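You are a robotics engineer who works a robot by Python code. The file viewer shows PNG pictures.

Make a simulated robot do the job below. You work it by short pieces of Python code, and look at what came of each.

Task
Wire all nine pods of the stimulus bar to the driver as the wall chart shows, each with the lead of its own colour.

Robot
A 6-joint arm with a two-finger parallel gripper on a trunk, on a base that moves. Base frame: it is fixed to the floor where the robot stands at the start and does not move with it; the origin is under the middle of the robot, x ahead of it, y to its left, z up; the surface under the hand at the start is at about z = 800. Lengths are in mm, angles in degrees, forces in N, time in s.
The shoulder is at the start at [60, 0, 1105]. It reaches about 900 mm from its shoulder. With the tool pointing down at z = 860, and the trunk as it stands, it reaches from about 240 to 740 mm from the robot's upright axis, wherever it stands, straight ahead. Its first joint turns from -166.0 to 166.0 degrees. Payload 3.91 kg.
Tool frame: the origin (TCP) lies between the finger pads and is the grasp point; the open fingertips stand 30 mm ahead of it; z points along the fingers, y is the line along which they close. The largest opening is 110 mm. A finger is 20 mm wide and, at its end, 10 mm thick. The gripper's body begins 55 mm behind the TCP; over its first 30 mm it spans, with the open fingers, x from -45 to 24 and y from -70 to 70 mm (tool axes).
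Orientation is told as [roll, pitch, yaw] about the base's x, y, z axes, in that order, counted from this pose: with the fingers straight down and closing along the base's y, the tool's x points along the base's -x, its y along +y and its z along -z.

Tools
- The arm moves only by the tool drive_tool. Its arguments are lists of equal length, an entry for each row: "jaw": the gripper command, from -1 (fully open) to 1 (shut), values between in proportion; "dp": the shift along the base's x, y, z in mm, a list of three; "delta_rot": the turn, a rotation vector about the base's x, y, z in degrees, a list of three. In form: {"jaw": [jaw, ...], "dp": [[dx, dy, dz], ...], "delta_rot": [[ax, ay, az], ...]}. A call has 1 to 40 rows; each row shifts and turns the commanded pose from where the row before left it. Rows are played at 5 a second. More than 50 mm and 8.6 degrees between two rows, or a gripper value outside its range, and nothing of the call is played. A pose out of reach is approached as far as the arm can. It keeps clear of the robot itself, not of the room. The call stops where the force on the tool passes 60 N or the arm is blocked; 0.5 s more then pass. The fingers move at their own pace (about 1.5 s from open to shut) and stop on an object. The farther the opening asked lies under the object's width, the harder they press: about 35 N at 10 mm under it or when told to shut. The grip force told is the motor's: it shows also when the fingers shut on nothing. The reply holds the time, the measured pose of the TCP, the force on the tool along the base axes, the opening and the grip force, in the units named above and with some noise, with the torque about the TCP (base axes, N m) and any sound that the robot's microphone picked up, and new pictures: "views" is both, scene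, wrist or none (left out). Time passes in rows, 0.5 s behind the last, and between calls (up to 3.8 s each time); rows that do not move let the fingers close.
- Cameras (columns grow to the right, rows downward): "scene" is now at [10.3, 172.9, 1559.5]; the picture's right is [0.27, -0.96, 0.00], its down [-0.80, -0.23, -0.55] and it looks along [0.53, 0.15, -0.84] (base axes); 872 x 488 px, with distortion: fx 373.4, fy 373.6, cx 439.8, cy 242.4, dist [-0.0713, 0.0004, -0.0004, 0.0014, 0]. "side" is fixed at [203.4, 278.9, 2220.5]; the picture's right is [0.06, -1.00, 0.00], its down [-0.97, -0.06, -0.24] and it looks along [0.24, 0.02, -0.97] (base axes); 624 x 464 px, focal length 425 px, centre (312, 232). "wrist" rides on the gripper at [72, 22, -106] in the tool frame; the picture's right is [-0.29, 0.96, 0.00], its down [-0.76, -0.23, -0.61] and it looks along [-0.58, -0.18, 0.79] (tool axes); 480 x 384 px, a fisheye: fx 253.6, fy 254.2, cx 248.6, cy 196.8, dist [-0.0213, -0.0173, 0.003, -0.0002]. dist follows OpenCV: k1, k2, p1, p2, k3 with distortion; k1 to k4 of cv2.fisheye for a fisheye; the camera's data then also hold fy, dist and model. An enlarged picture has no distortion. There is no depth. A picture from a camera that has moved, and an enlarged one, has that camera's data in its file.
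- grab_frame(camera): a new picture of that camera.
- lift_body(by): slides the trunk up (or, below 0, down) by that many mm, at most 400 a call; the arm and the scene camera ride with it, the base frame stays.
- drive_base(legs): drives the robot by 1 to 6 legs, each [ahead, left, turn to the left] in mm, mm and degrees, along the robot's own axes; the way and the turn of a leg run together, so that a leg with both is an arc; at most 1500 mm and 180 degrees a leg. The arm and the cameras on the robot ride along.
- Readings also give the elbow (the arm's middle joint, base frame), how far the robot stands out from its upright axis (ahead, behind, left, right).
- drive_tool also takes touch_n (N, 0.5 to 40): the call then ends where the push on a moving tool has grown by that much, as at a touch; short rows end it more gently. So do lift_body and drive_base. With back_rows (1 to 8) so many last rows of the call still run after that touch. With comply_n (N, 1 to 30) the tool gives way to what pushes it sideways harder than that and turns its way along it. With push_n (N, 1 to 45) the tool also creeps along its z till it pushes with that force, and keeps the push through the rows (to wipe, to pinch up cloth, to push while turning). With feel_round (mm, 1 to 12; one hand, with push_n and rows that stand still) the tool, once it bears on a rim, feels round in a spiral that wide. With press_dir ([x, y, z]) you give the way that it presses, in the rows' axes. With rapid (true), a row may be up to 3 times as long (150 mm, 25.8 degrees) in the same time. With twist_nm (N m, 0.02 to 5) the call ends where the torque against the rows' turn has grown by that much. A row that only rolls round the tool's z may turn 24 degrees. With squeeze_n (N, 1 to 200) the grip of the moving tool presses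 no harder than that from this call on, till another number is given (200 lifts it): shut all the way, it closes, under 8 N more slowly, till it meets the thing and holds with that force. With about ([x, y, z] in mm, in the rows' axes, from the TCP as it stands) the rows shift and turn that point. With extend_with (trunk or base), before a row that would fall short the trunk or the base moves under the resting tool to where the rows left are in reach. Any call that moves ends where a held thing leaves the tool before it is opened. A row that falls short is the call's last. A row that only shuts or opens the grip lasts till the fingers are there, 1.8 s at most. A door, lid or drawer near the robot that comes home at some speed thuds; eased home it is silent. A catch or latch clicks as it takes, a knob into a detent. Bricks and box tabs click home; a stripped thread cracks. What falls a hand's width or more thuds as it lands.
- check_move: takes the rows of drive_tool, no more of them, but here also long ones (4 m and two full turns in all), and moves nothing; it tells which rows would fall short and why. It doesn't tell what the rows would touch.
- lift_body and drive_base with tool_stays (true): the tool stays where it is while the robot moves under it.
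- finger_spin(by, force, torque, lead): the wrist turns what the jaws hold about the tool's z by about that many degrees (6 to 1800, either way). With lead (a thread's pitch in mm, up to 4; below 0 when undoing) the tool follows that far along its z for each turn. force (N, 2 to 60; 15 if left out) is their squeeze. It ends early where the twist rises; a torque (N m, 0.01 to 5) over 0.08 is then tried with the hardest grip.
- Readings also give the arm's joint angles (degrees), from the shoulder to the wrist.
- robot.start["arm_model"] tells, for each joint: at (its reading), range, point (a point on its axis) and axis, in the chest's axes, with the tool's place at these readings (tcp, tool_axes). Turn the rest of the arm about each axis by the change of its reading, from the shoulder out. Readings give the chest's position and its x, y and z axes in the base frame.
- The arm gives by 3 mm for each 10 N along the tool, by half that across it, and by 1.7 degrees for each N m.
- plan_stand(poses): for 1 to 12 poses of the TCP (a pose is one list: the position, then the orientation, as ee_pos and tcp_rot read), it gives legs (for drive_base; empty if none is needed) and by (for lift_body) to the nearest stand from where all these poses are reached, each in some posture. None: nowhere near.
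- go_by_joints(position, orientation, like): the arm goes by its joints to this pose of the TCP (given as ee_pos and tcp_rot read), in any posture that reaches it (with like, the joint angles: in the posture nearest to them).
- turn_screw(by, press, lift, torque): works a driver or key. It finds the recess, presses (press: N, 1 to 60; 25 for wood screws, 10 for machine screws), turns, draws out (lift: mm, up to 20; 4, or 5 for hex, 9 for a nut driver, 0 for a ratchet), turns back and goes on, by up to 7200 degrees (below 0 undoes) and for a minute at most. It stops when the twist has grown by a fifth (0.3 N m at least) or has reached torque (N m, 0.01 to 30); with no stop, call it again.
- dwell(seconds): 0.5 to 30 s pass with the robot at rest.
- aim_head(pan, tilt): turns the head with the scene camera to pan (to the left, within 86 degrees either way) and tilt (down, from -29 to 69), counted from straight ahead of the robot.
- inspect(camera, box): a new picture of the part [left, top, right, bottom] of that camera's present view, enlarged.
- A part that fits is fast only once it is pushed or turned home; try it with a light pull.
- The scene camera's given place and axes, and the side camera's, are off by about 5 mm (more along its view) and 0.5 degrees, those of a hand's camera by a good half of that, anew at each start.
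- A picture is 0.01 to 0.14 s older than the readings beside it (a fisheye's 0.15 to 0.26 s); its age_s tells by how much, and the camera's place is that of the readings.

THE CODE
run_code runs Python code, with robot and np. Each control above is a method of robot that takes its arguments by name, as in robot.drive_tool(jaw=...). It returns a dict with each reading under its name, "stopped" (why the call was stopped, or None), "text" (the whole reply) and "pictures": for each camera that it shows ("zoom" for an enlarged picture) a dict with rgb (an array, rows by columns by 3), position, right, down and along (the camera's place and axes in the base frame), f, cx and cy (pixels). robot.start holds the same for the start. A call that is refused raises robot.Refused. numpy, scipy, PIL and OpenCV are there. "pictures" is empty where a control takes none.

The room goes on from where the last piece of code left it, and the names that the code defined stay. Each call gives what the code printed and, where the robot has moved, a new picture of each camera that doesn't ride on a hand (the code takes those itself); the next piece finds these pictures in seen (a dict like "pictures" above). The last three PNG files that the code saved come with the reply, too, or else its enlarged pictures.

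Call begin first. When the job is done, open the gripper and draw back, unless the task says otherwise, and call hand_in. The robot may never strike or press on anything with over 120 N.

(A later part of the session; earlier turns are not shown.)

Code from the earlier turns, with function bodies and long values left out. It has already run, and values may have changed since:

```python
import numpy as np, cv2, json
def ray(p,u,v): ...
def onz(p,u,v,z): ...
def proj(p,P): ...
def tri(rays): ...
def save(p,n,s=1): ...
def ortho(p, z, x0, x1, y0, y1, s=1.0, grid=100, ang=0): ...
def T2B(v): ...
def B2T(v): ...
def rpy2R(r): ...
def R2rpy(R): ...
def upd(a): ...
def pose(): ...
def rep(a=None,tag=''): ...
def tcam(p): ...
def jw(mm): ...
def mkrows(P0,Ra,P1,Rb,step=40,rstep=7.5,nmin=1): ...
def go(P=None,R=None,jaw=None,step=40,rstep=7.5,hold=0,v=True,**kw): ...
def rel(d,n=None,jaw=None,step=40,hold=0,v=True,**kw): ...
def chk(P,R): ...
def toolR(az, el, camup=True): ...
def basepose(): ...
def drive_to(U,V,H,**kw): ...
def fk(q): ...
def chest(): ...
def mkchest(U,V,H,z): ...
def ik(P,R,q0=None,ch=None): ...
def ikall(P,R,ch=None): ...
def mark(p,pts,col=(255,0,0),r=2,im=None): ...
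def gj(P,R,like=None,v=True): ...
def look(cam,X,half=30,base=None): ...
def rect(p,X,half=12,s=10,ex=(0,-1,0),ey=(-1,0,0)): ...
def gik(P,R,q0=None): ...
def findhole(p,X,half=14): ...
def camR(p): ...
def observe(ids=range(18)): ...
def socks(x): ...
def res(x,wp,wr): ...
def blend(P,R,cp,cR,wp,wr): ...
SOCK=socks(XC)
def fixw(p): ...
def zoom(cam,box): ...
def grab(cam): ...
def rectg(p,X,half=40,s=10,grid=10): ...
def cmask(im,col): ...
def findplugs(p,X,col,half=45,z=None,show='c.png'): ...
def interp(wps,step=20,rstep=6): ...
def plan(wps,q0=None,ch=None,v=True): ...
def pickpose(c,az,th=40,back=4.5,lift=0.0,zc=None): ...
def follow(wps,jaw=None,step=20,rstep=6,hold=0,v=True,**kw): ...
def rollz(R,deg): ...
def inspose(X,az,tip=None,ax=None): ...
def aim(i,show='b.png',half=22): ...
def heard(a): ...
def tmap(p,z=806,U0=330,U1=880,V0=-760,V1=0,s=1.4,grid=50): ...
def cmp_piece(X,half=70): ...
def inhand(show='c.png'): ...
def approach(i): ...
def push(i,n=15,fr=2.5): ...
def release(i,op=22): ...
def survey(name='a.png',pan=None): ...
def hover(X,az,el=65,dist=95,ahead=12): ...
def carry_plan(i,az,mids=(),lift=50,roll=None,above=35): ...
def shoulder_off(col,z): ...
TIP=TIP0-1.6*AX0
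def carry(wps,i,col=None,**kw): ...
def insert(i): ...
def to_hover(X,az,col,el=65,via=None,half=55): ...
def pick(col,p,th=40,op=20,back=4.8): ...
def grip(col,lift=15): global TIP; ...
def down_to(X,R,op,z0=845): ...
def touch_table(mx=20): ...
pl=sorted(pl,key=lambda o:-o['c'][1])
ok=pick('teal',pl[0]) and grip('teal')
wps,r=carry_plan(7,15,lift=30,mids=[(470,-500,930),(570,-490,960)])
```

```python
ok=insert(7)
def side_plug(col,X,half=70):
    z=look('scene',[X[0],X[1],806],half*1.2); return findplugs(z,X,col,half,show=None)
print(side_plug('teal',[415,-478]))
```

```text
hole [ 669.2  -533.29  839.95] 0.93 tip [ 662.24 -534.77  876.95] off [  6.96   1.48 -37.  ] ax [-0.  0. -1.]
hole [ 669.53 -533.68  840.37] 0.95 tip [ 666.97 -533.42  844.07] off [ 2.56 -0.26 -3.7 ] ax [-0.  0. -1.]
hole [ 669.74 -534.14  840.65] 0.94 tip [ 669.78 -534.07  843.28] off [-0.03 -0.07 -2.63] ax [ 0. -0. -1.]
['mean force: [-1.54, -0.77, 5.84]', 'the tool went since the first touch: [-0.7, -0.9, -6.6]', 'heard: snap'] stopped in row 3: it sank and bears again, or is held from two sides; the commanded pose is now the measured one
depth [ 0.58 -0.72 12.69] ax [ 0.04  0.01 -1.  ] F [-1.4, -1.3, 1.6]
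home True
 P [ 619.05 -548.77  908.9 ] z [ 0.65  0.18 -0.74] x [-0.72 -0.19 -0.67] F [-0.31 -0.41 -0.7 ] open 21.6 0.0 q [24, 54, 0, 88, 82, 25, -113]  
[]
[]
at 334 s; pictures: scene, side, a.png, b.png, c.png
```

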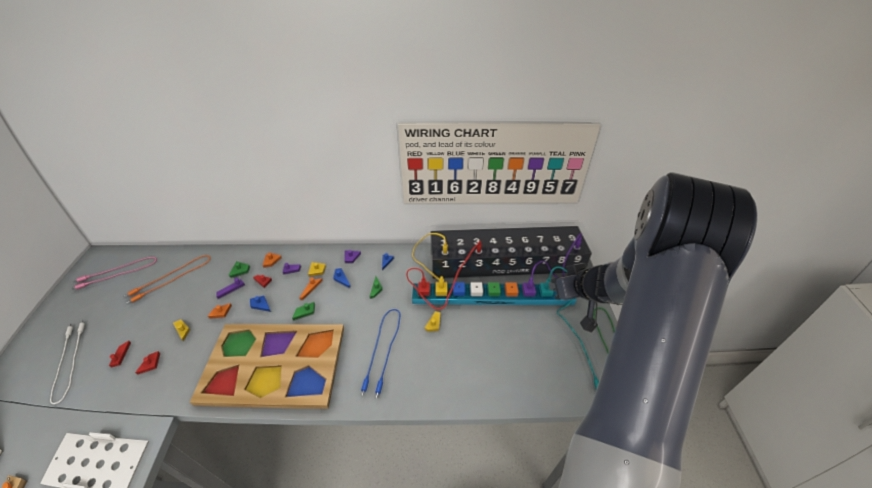

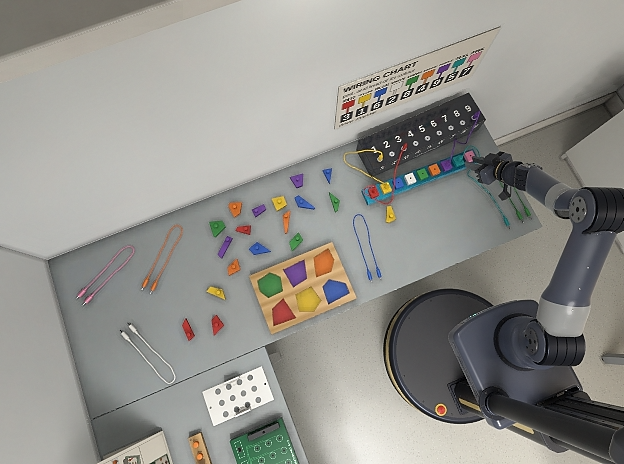

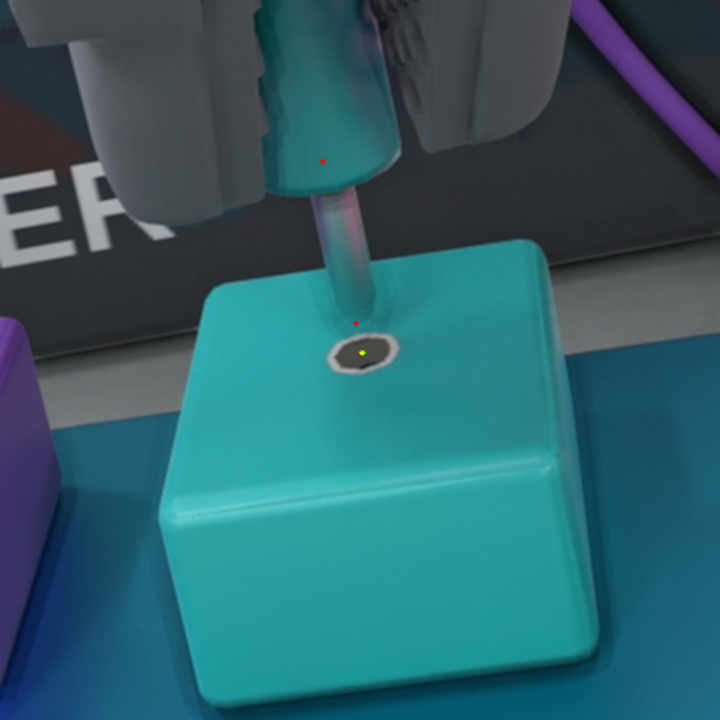

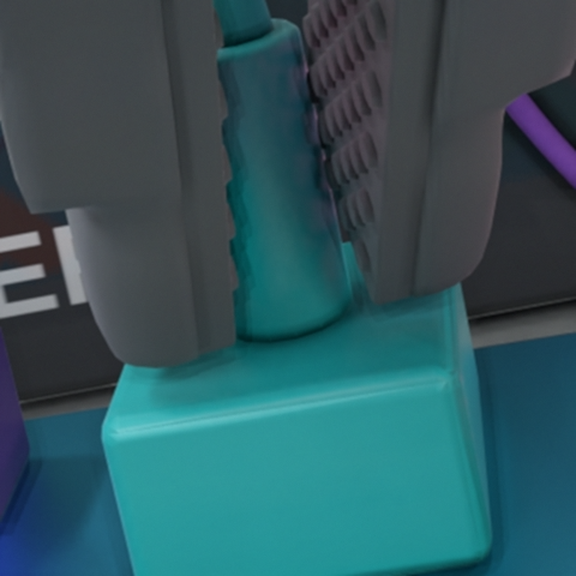

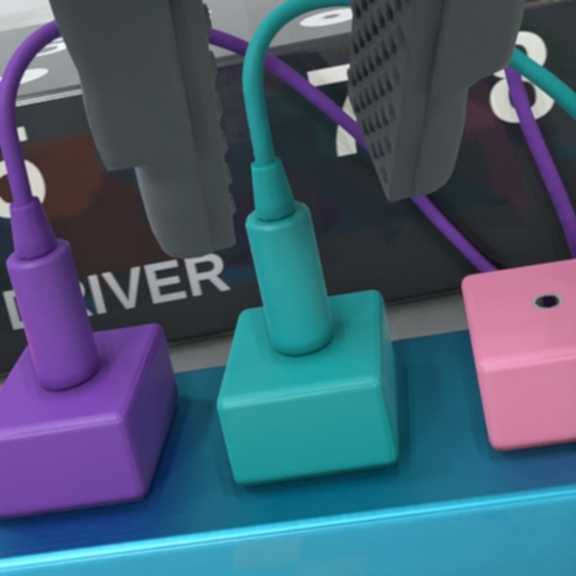

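```python
sd=grab('side'); X=onz(sd,506,222,806); print(X)
pl=to_hover([420,-600],180,'teal')
```

```text
[ 413.33 -600.29  806.  ]
err 0.0 min|q6| 25 jump 24 lowbody 927 umax 651 min [  19.   44.    0.   64.  -10.   25. -112.] max [ 25.  59.   0.  94.  82.  84. -17.] end [ 22.  59.   0.  71. -10.  74. -18.]
plug [ 408.92 -598.6   806.  ] az 176.8 L 26.8 W 12.2
at 338 s; pictures: scene, side, a.png, c.png
```

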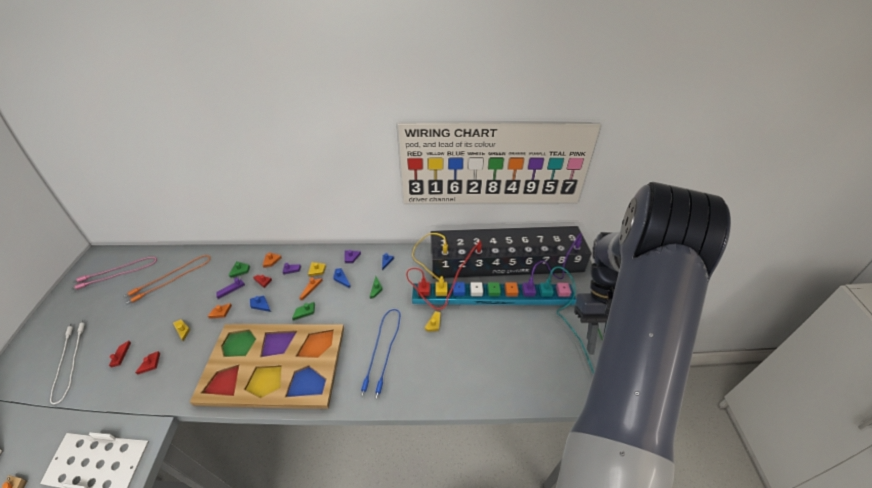

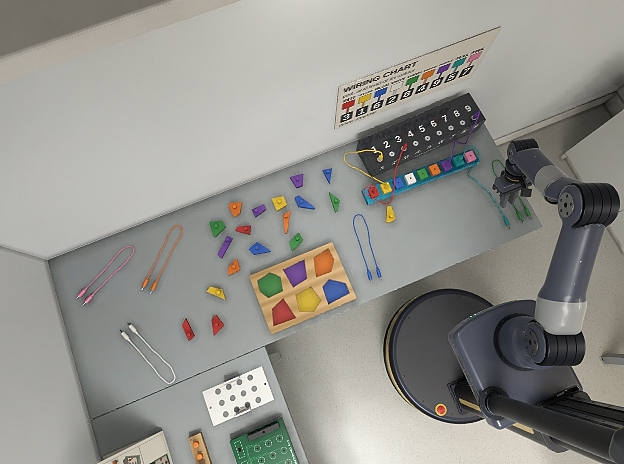

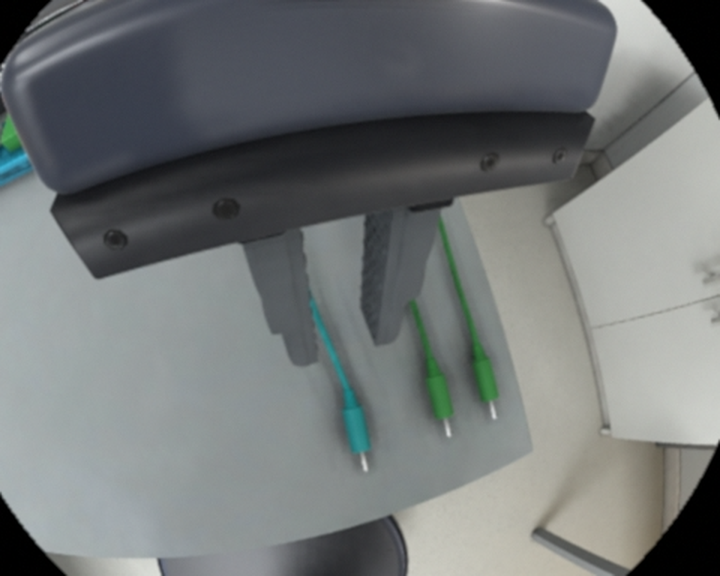

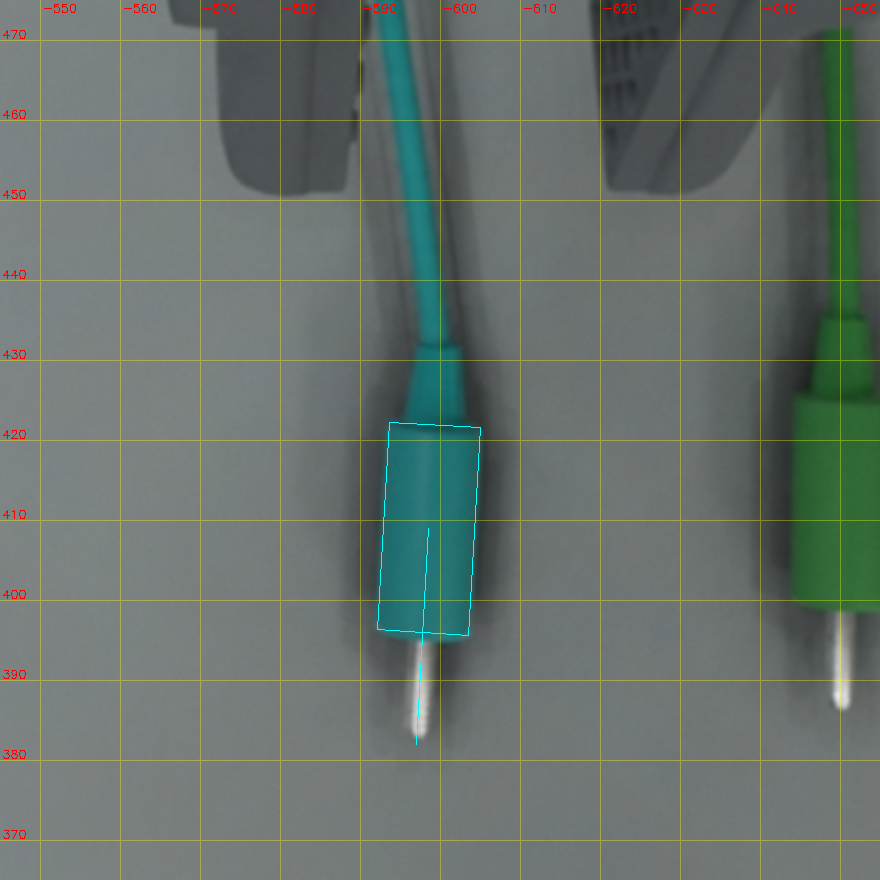

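```python
ok=pick('teal',pl[0]) and grip('teal'); print(ok)
if ok:
    wps,r=carry_plan(13,15,lift=35,mids=[(500,-560,970),(630,-520,1110),(750,-480,1100)],above=45)
    if r['err']<1 and r['jump']<30:
        carry(wps,13,'teal'); survey()
```

```text
err 0.0 min|q6| 73 jump 6 lowbody 848 umax 560 min [ 21.  59.   0.  59. -14.  73. -17.] max [ 22.  75.   0.  71.  -9.  96. -13.] end [ 22.  75.   0.  59. -14.  95. -13.]
resid [  2.21  -0.03 -18.32]
corner [ 413.85 -600.53  800.31] True off 0.85
 P [ 430.05 -600.54  842.5 ] z [-0.77  0.04 -0.64] x [-0.64  0.04  0.77] F [-0.51 -1.31 -0.3 ] open 10.7 35.3 q [22, 75, 0, 59, -15, 95, -13]  
held off 0.95
True
err 0.0 min|q6| 23 jump 12 lowbody 847 umax 783 min [  9.  48.   0.  31. -15.  23. -61.] max [ 22.  75.   0.  64.  44.  97. -13.] end [  9.  64.   0.  62.  44.  23. -61.]
 P [ 744.17 -455.55  972.1 ] z [ 0.62  0.17 -0.76] x [-0.74 -0.2  -0.64] F [-0.13 -0.27  0.  ] open 10.7 35.4 q [9, 57, 0, 64, 38, 27, -54]  
shoulder 0.75
hole [ 771.27 -451.22  877.95] 0.94 tip [ 764.35 -449.51  923.65] off [  6.92  -1.71 -45.7 ] ax [ 0.    0.01 -1.  ]
at 357 s; pictures: scene, side, c.png, b.png, a.png
```

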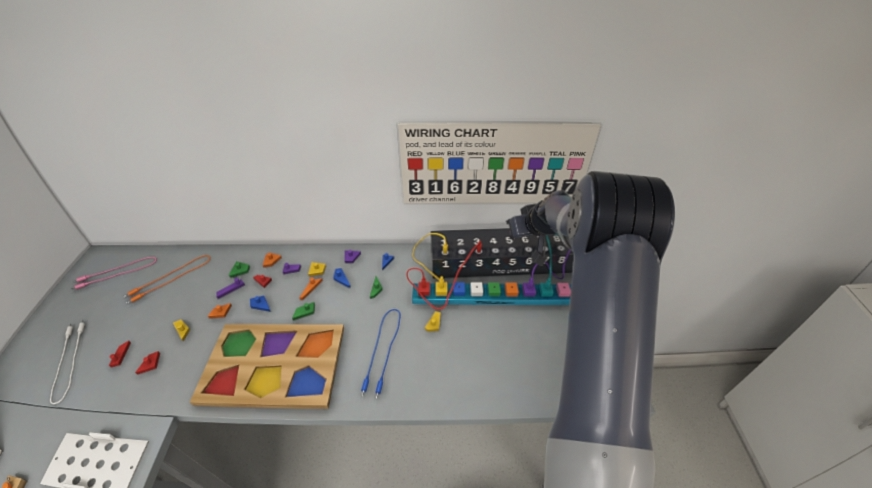

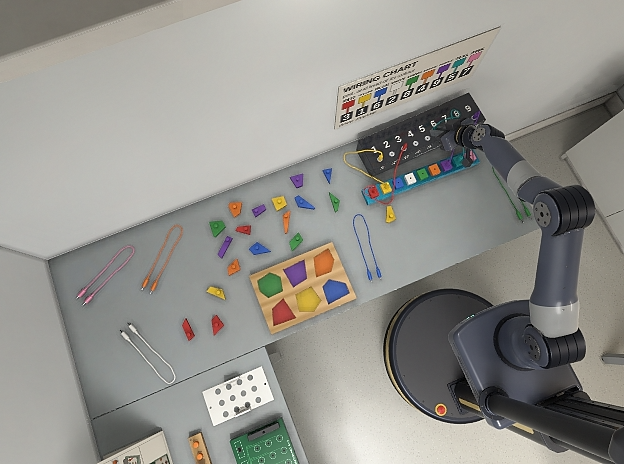

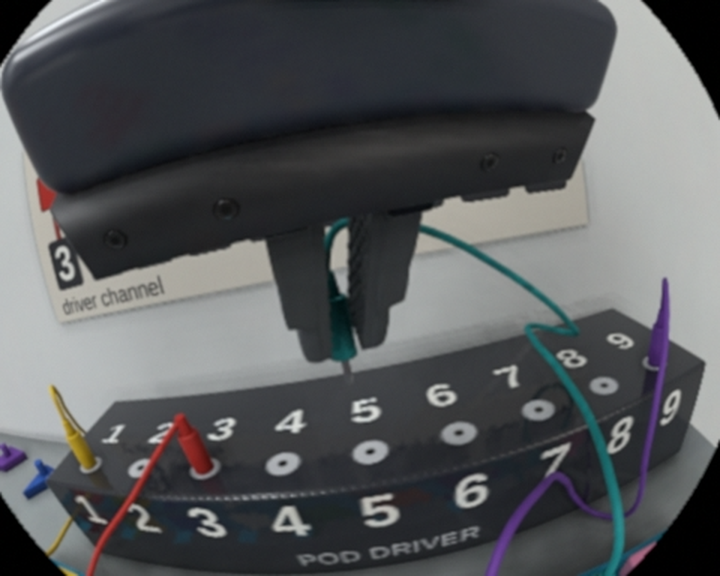

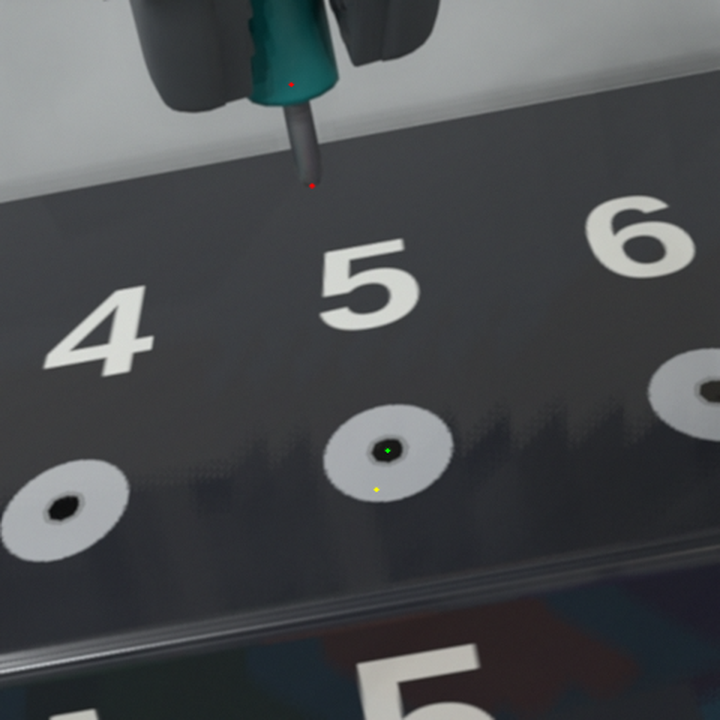

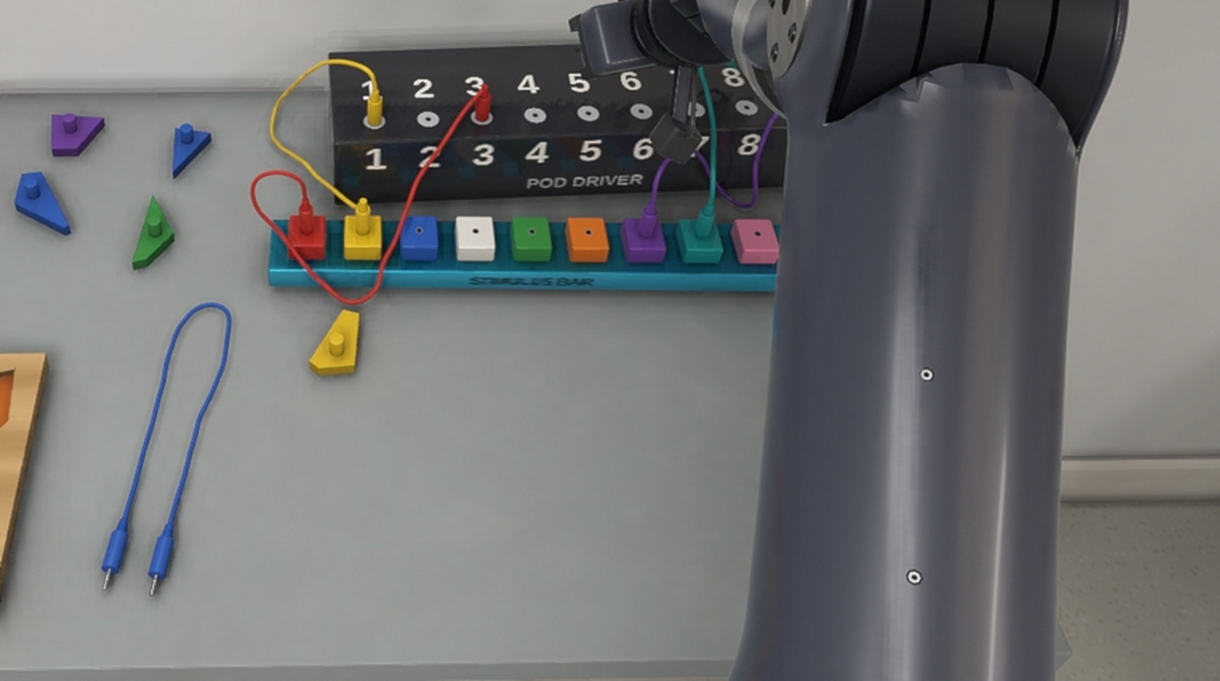

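```python
ok=insert(13)
```

```text
hole [ 771.27 -451.22  877.95] 0.94 tip [ 764.35 -449.51  923.65] off [  6.92  -1.71 -45.7 ] ax [ 0.    0.01 -1.  ]
hole [ 771.61 -451.75  878.23] 0.95 tip [ 770.8  -453.13  884.61] off [ 0.81  1.38 -6.38] ax [-0.    0.01 -1.  ]
hole [ 771.68 -452.81  878.08] 0.92 tip [ 772.2  -452.99  879.94] off [-0.52  0.18 -1.86] ax [-0.    0.01 -1.  ]
['mean force: [-1.34, -0.87, 5.92]', 'the tool went since the first touch: [-0.9, -0.6, -6.7]', 'heard: snap'] stopped in row 3: it sank and bears again, or is held from two sides; the commanded pose is now the measured one
depth [ 0.79 -0.17 13.48] ax [ 0.03  0.01 -1.  ] F [-3.2, -1.4, 1.7]
home True
 P [ 720.53 -466.1   951.9 ] z [ 0.64  0.18 -0.74] x [-0.72 -0.2  -0.67] F [ 0.4  -0.08 -0.9 ] open 21.7 0.0 q [11, 57, 0, 70, 52, 22, -70]  
[]
at 367 s; pictures: scene, side, a.png, b.png, c.png
```

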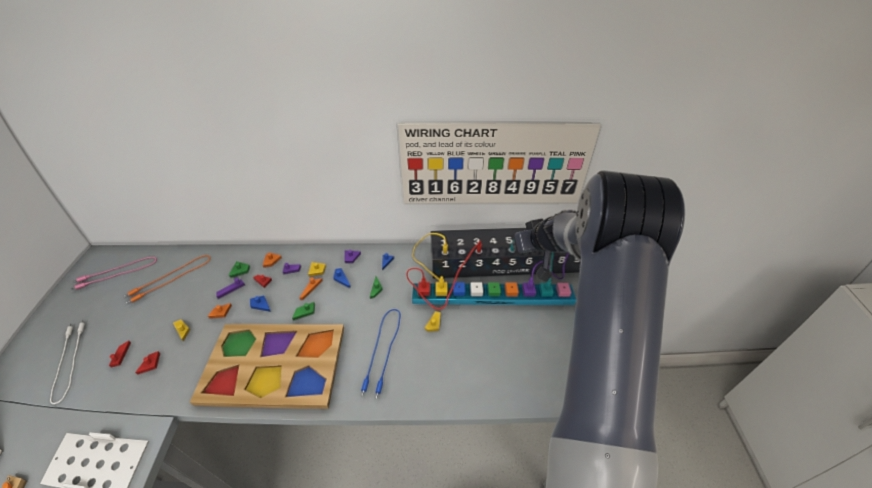

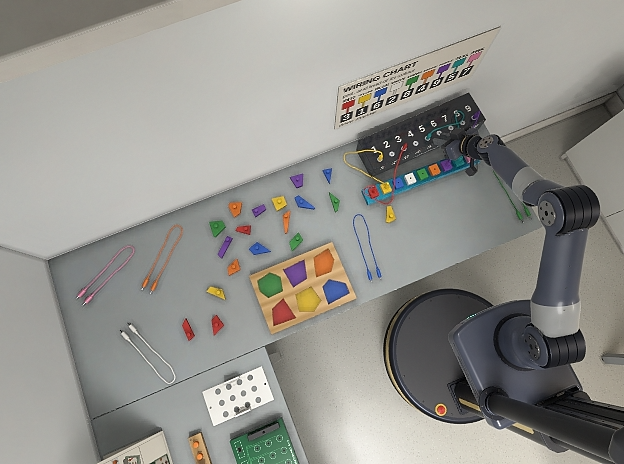

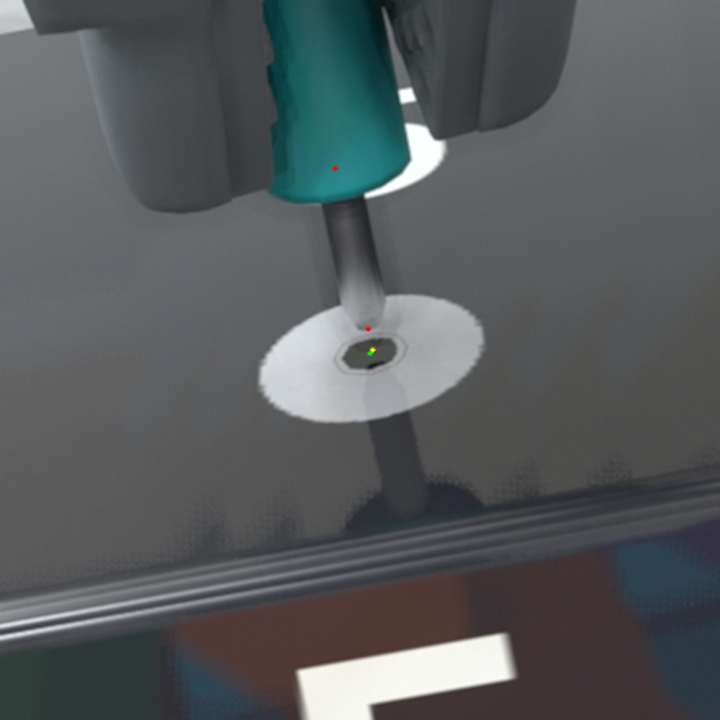

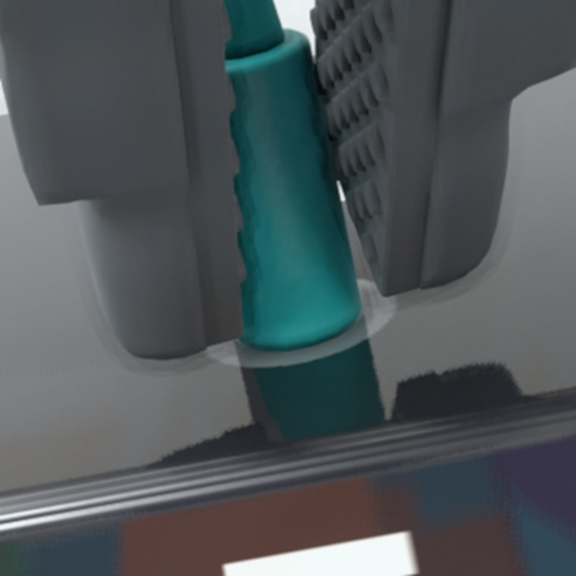

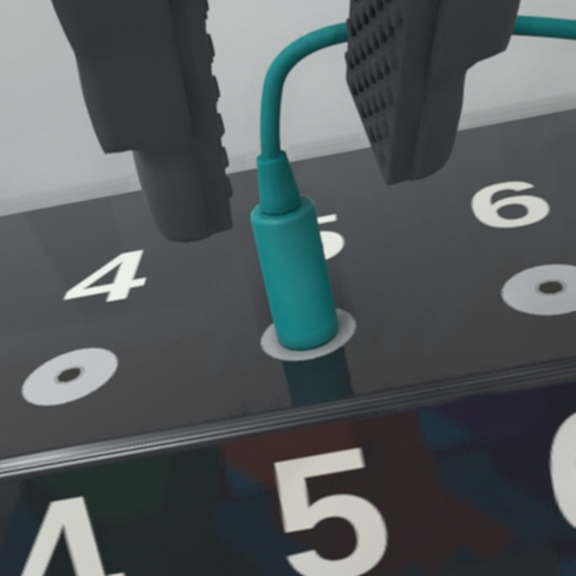

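```python
pl=to_hover([413,-662],180,'green',via=[(np.array([570,-560,1020]),toolR(0,90,False))])
pl=sorted(pl,key=lambda o:-o['c'][1])
ok=pick('green',pl[0]) and grip('green'); print(ok)
for az in(-25,25,30): carry_plan(4,az,lift=20,mids=[(440,-520,890),(540,-400,950)])
```

```text
err 0.0 min|q6| 22 jump 19 lowbody 931 umax 752 min [ 11.  44.   0.  61. -12.  22. -71.] max [ 28.  62.   0.  79.  52.  84. -18.] end [ 28.  62.   0.  65. -12.  76. -23.]
plug [ 411.12 -652.18  806.  ] az 179.3 L 26.0 W 11.8
plug [ 410.85 -683.79  806.  ] az 179.0 L 26.2 W 11.9
err 0.0 min|q6| 75 jump 6 lowbody 848 umax 551 min [ 26.  62.   0.  53. -19.  75. -23.] max [ 29.  77.   0.  65. -12.  98. -19.] end [ 26.  77.   0.  53. -19.  97. -19.]
resid [ -2.28  -3.29 -13.13]
corner [ 416.31 -651.3   800.25] True off -0.35
 P [ 433.58 -653.08  842.3 ] z [-0.77  0.01 -0.64] x [-0.64  0.01  0.77] F [ 0.28 -0.8  -0.3 ] open 10.5 34.8 q [26, 78, 0, 52, -19, 97, -19]  
held off 0.25
True
err 0.0 min|q6| 21 jump 19 lowbody 847 umax 685 min [ -8.  40.   0.  52. -86.  21. -20.] max [ 26.  78.   0.  95.  -6.  98. 112.] end [ -8.  59.   0.  84. -86.  21. 112.]
err 0.0 min|q6| 20 jump 19 lowbody 847 umax 685 min [   4.   40.    0.   52.  -19.   20. -112.] max [ 26.  78.   0.  95.  86.  98. -19.] end [   7.   59.    0.   84.   86.   20. -112.]
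err 0.0 min|q6| 24 jump 16 lowbody 847 umax 686 min [   5.   40.    0.   52.  -19.   24. -110.] max [ 26.  78.   0.  94.  79.  98. -19.] end [   9.   60.    0.   82.   79.   24. -110.]
at 378 s; pictures: scene, side, a.png, c.png, b.png
```

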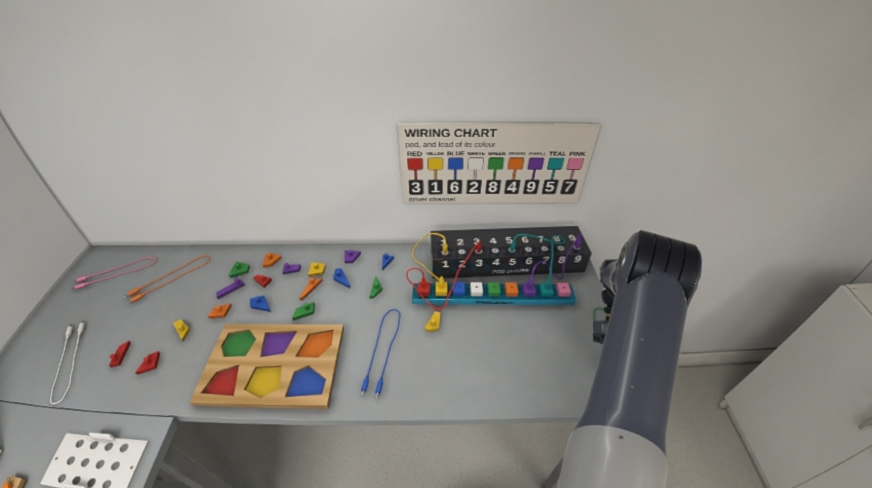

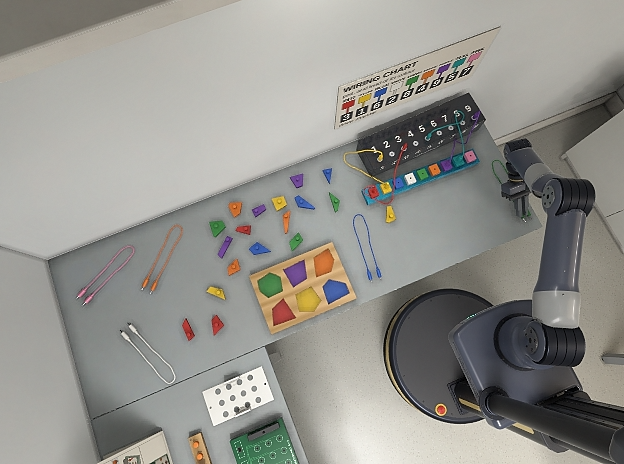

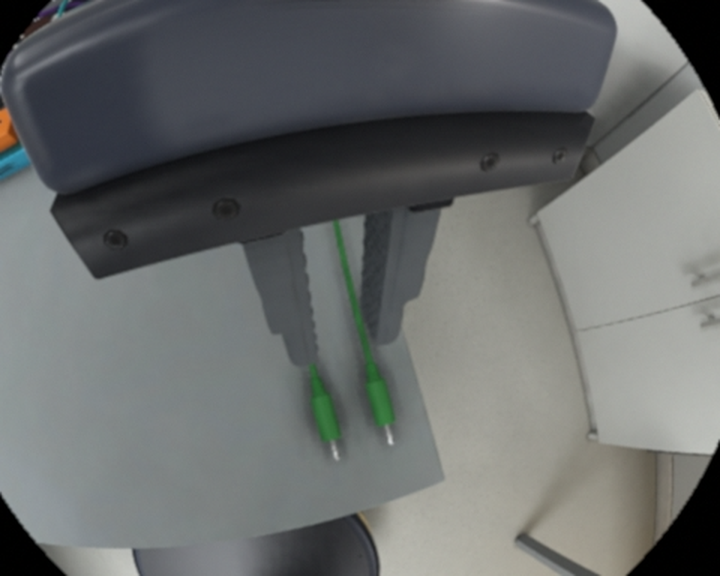

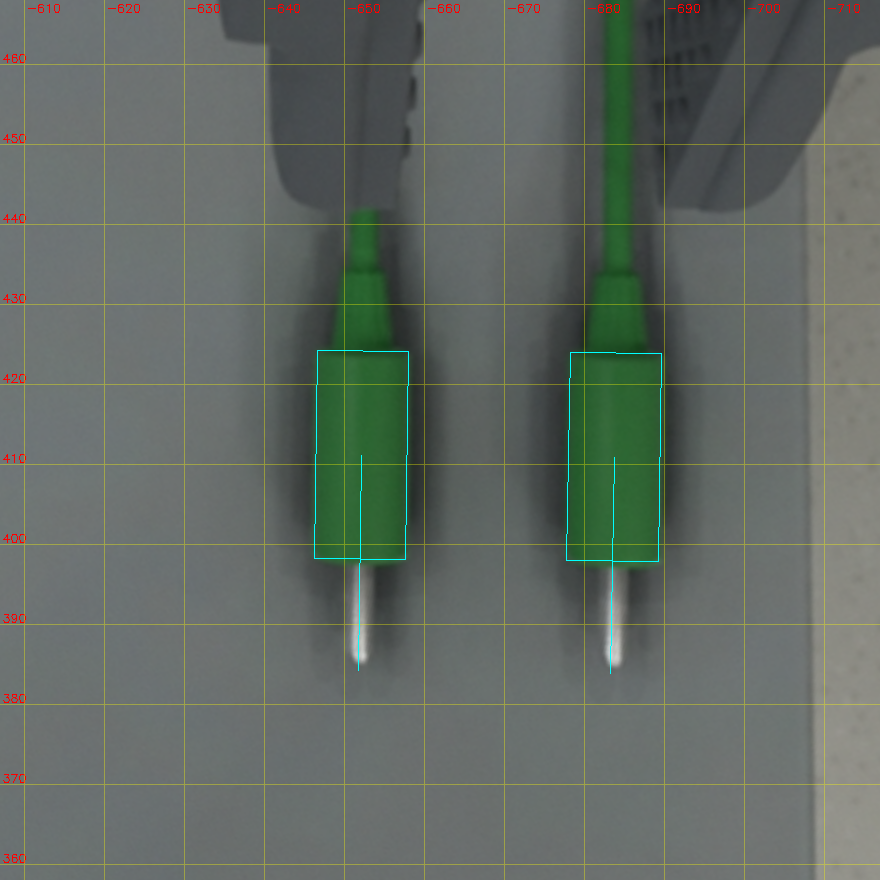

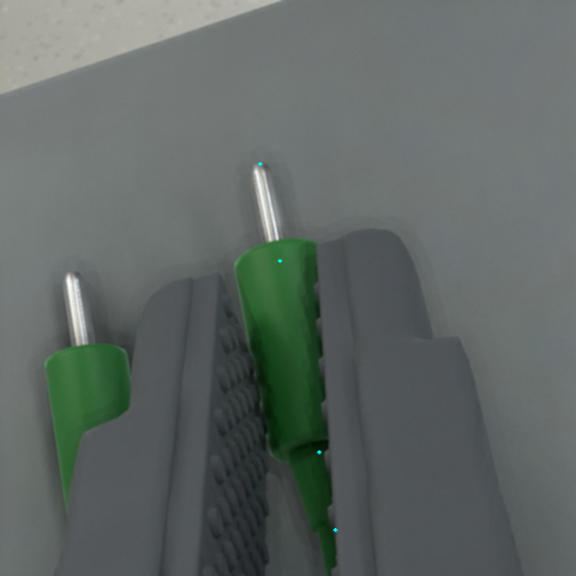

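```python
P,R=pose()
follow([(P+[0,10,15],R),(np.array([425,-420,865]),R)],step=10,hold=2)
save(zoom('side',[430,130,570,260]),'a.png',1.2)
wps,r=carry_plan(4,-25,lift=10,mids=[(500,-360,940)])
```

```text
P [ 425.44 -417.42  864.8 ] z [-0.77  0.01 -0.64] x [-0.64  0.    0.77] F [-0.49  0.12  0.4 ] open 10.5 34.6 q [2, 68, 0, 72, -1, 90, -1]  
err 0.0 min|q6| 21 jump 26 lowbody 870 umax 685 min [ -8.  45.   0.  72. -86.  21.  -1.] max [  2.  68.   0.  88.   0.  91. 112.] end [ -8.  59.   0.  84. -86.  21. 112.]
at 384 s; pictures: scene, side, a.png
```

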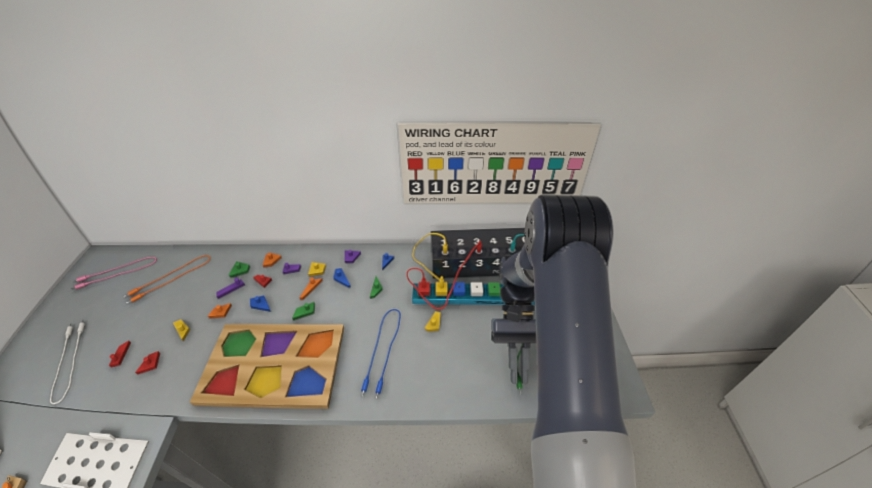

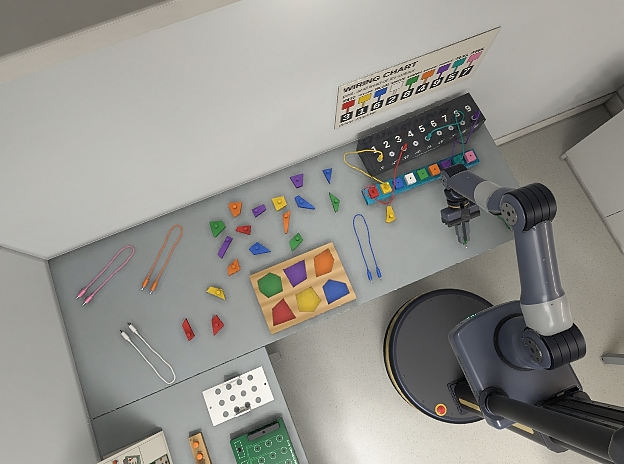

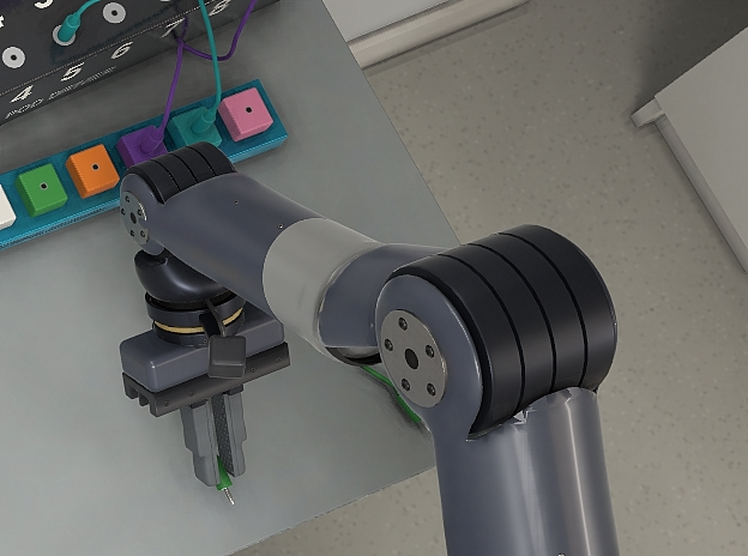

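```python
wps,r=carry_plan(4,27,lift=10,mids=[(510,-400,950)])
if r['err']<1 and r['jump']<35:
    carry(wps,4,'green'); ok=insert(4); survey('a.png')
```

```text
err 0.0 min|q6| 22 jump 25 lowbody 870 umax 686 min [   1.   45.    0.   72.   -1.   22. -111.] max [ 8. 68.  0. 87. 83. 91. -1.] end [   8.   59.    0.   83.   83.   22. -111.]
 P [ 643.16 -409.03  922.5 ] z [ 0.57  0.29 -0.76] x [-0.68 -0.34 -0.64] F [-0.94  0.12 -0.8 ] open 10.5 34.9 q [8, 52, 0, 86, 73, 23, -101]  
shoulder 0.15
hole [ 671.12 -395.26  840.7 ] 0.93 tip [ 661.76 -399.14  874.38] off [  9.36   3.88 -33.68] ax [ 0.  0. -1.]
hole [ 671.12 -395.26  840.7 ] 0.93 tip [ 661.76 -399.14  874.38] off [  9.36   3.88 -33.68] ax [ 0.  0. -1.]
hole [ 671.12 -395.58  840.64] 0.95 tip [ 670.22 -395.05  846.47] off [ 0.9  -0.53 -5.82] ax [-0.  0. -1.]
hole [ 670.89 -395.13  840.53] 0.93 tip [ 672.48 -393.67  842.89] off [-1.59 -1.46 -2.35] ax [-0.  0. -1.]
not aligned
at 393 s; pictures: scene, side, c.png, b.png, a.png
```

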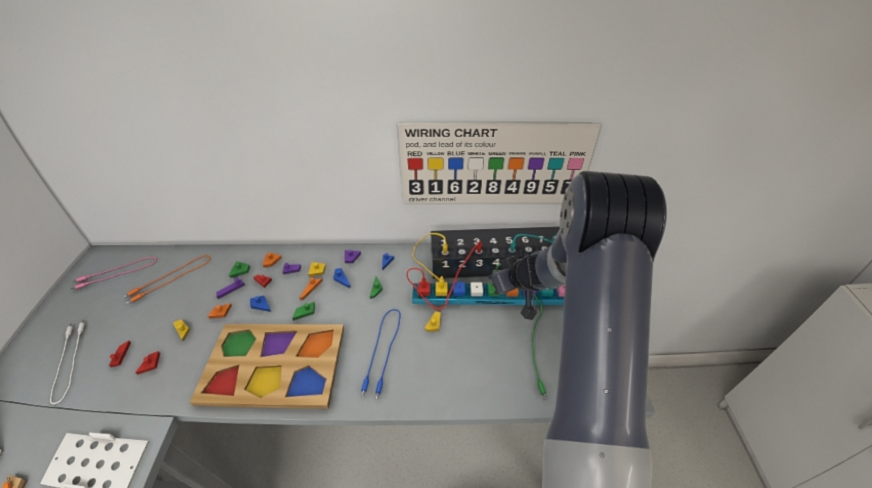

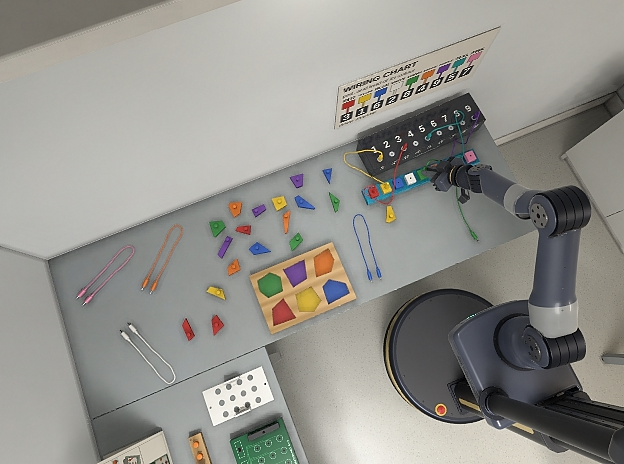

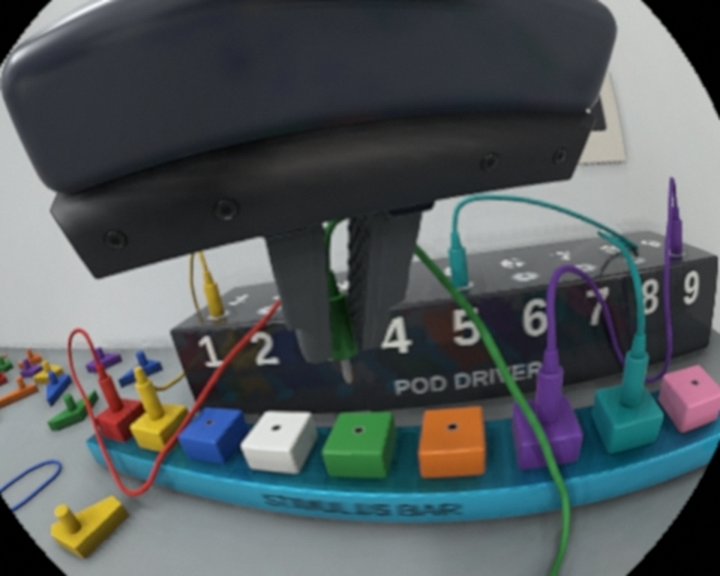

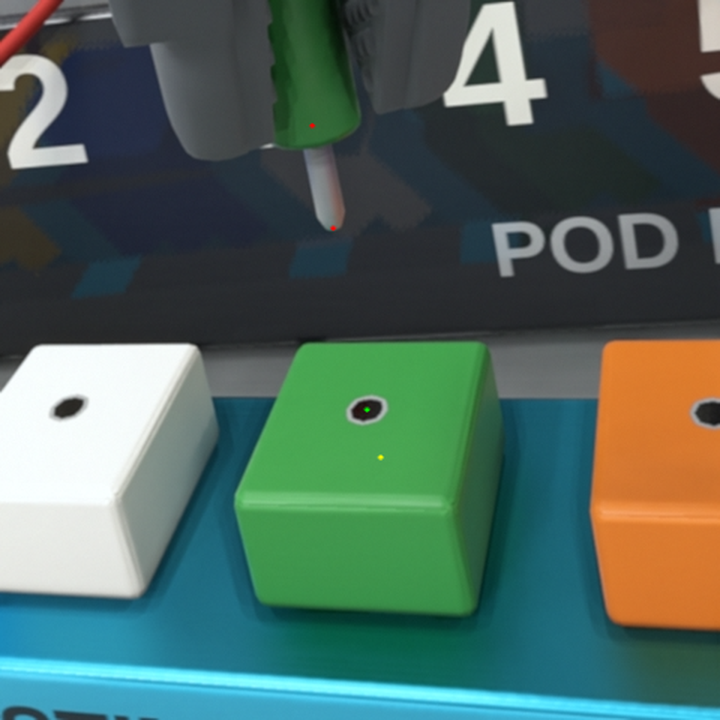

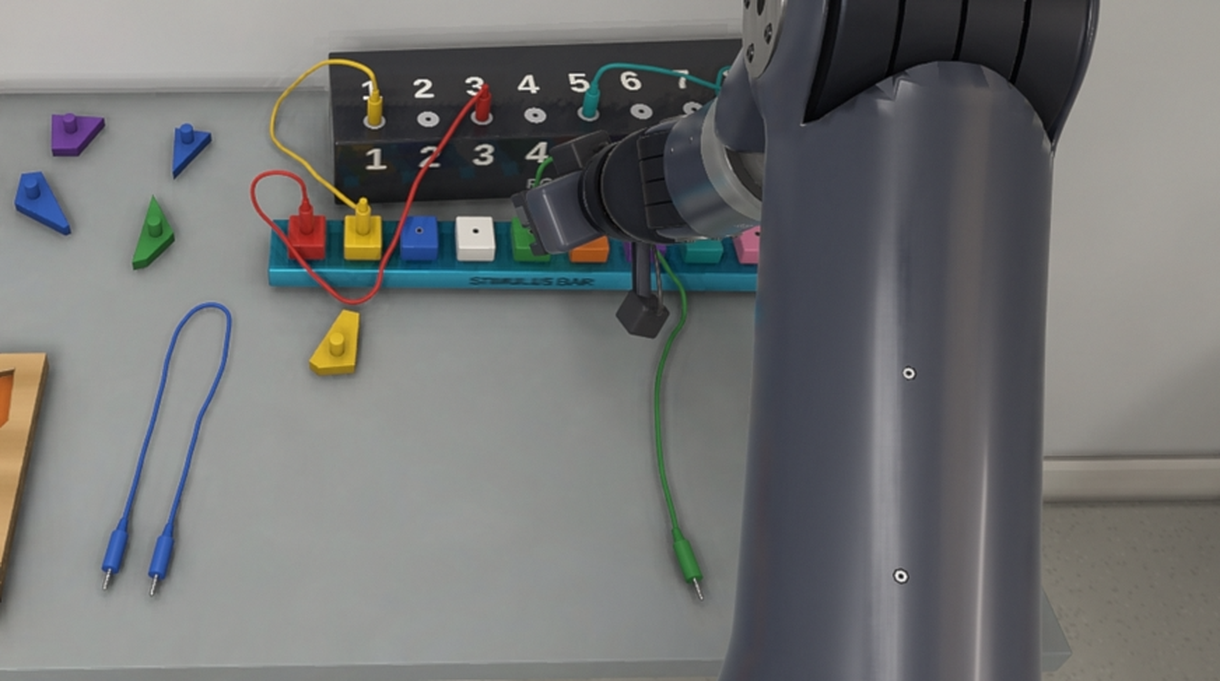

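```python
def fine(i):
    for k in range(5):
        d,s=aim(i,'a.png')
        if s<0.75: return False
        if np.linalg.norm(d[:2])<1.4 and d[2]>-4.5: return True
        rel(d*[.8,.8,1]+[0,0,3],step=3,hold=2,v=False,touch_n=5)
    return False
def approach(i):
    d,s=aim(i,None,35)
    if s<0.8:
        w=grab('wrist'); d=SOCK[i]-(w['P']+w['R']@TIP)
    if d[2]<-9:
        a=rel(d+[0,0,6],step=8,hold=2,v=False,touch_n=5)
        if a['stopped']: print('STOPPED',a['stopped']); aim(i,'a.png'); return False
    return fine(i)
ok=insert(4)
```

```text
hole [ 670.91 -395.22  840.52] 0.9 tip [ 672.48 -393.67  842.89] off [-1.57 -1.55 -2.37] ax [-0.  0. -1.]
hole [ 670.89 -395.13  840.53] 0.93 tip [ 672.48 -393.67  842.89] off [-1.59 -1.46 -2.35] ax [-0.  0. -1.]
hole [ 670.71 -395.83  839.84] 0.91 tip [ 670.97 -395.    842.76] off [-0.25 -0.83 -2.91] ax [-0. -0. -1.]
['mean force: [-0.73, -0.96, 5.72]', 'the tool went since the first touch: [-0.5, -0.5, -12.1]', 'heard: snap'] stopped in row 3: it sank and bears again, or is held from two sides; the commanded pose is now the measured one
depth [ 0.57 -1.11 12.86] ax [ 0.03  0.01 -1.  ] F [-1.5, -2.4, 2.9]
home True
 P [ 623.66 -418.79  914.1 ] z [ 0.6   0.3  -0.75] x [-0.66 -0.34 -0.67] F [-0.81  0.16  0.3 ] open 21.7 0.0 q [10, 52, 0, 91, 86, 24, -115]  
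[]
at 400 s; pictures: scene, side, a.png, b.png, c.png
```

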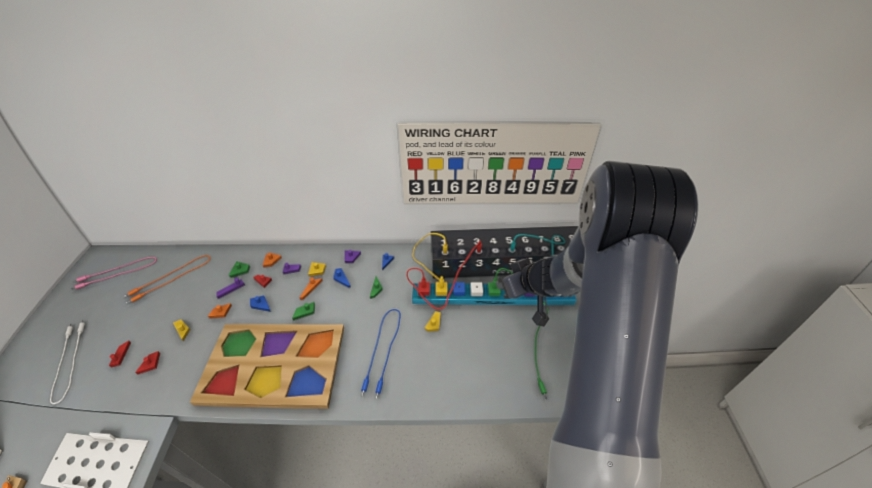

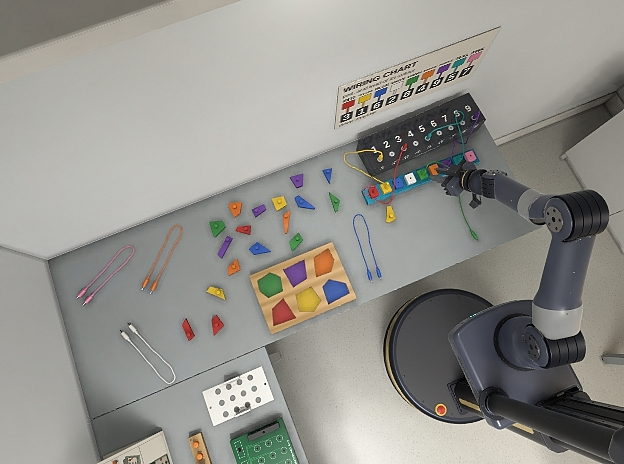

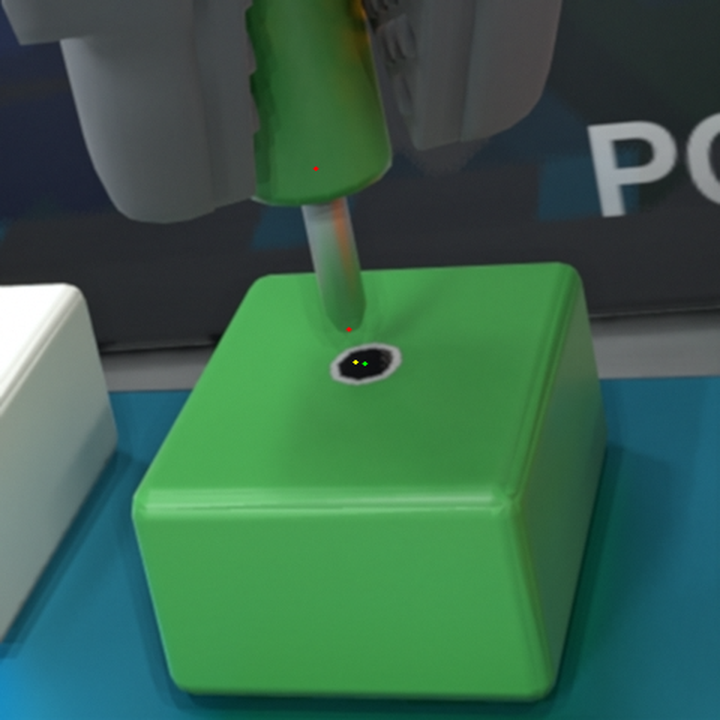

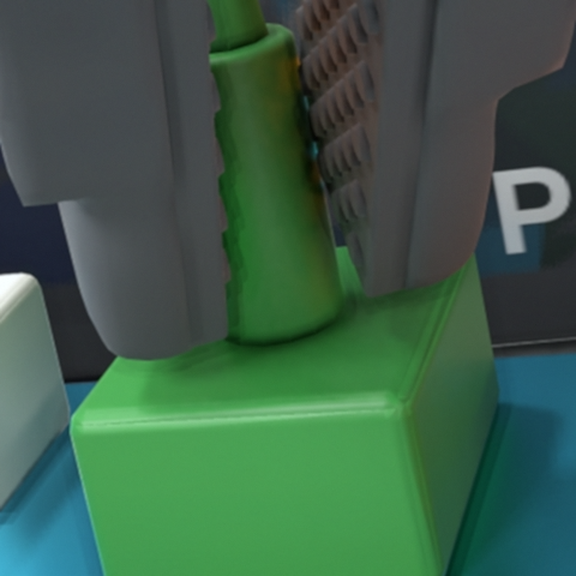

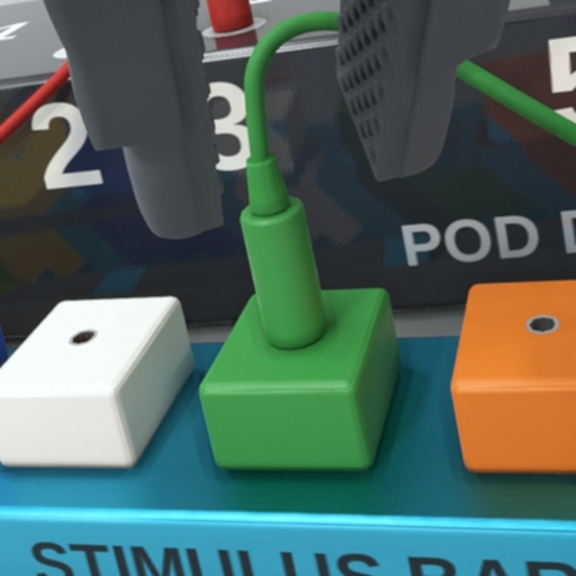

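```python
pl=to_hover([412,-472],-165,'green')
ok=pick('green',pl[0]) and grip('green'); print(ok)
save(zoom('side',[385,90,495,180]),'a.png',1.6)
save(zoom('scene',[480,215,610,310]),'c.png',1.2)
```

```text
err 0.0 min|q6| 24 jump 25 lowbody 931 umax 657 min [   3.   41.    0.   74.   -9.   24. -116.] max [ 11.  54.   0.  98.  86.  79. -14.] end [  4.  54.   0.  83.  -9.  67. -14.]
plug [ 407.9 -475.7  806. ] az -171.1 L 26.1 W 11.7
err 0.0 min|q6| 67 jump 6 lowbody 848 umax 552 min [  4.  54.   0.  70. -11.  67. -14.] max [ 5. 71.  0. 83. -9. 90. -9.] end [  5.  71.   0.  70. -11.  89.  -9.]
resid [ -2.18  -0.63 -16.8 ]
corner [ 413.32 -474.38  799.73] True off 0.95
 P [ 428.09 -471.09  840.5 ] z [-0.76 -0.12 -0.64] x [-0.63 -0.1   0.77] F [-0.77  0.25 -0.6 ] open 10.6 35.1 q [5, 71, 0, 70, -11, 89, -9]  
held off 0.85
True
at 411 s; pictures: scene, side, b.png, a.png, c.png
```

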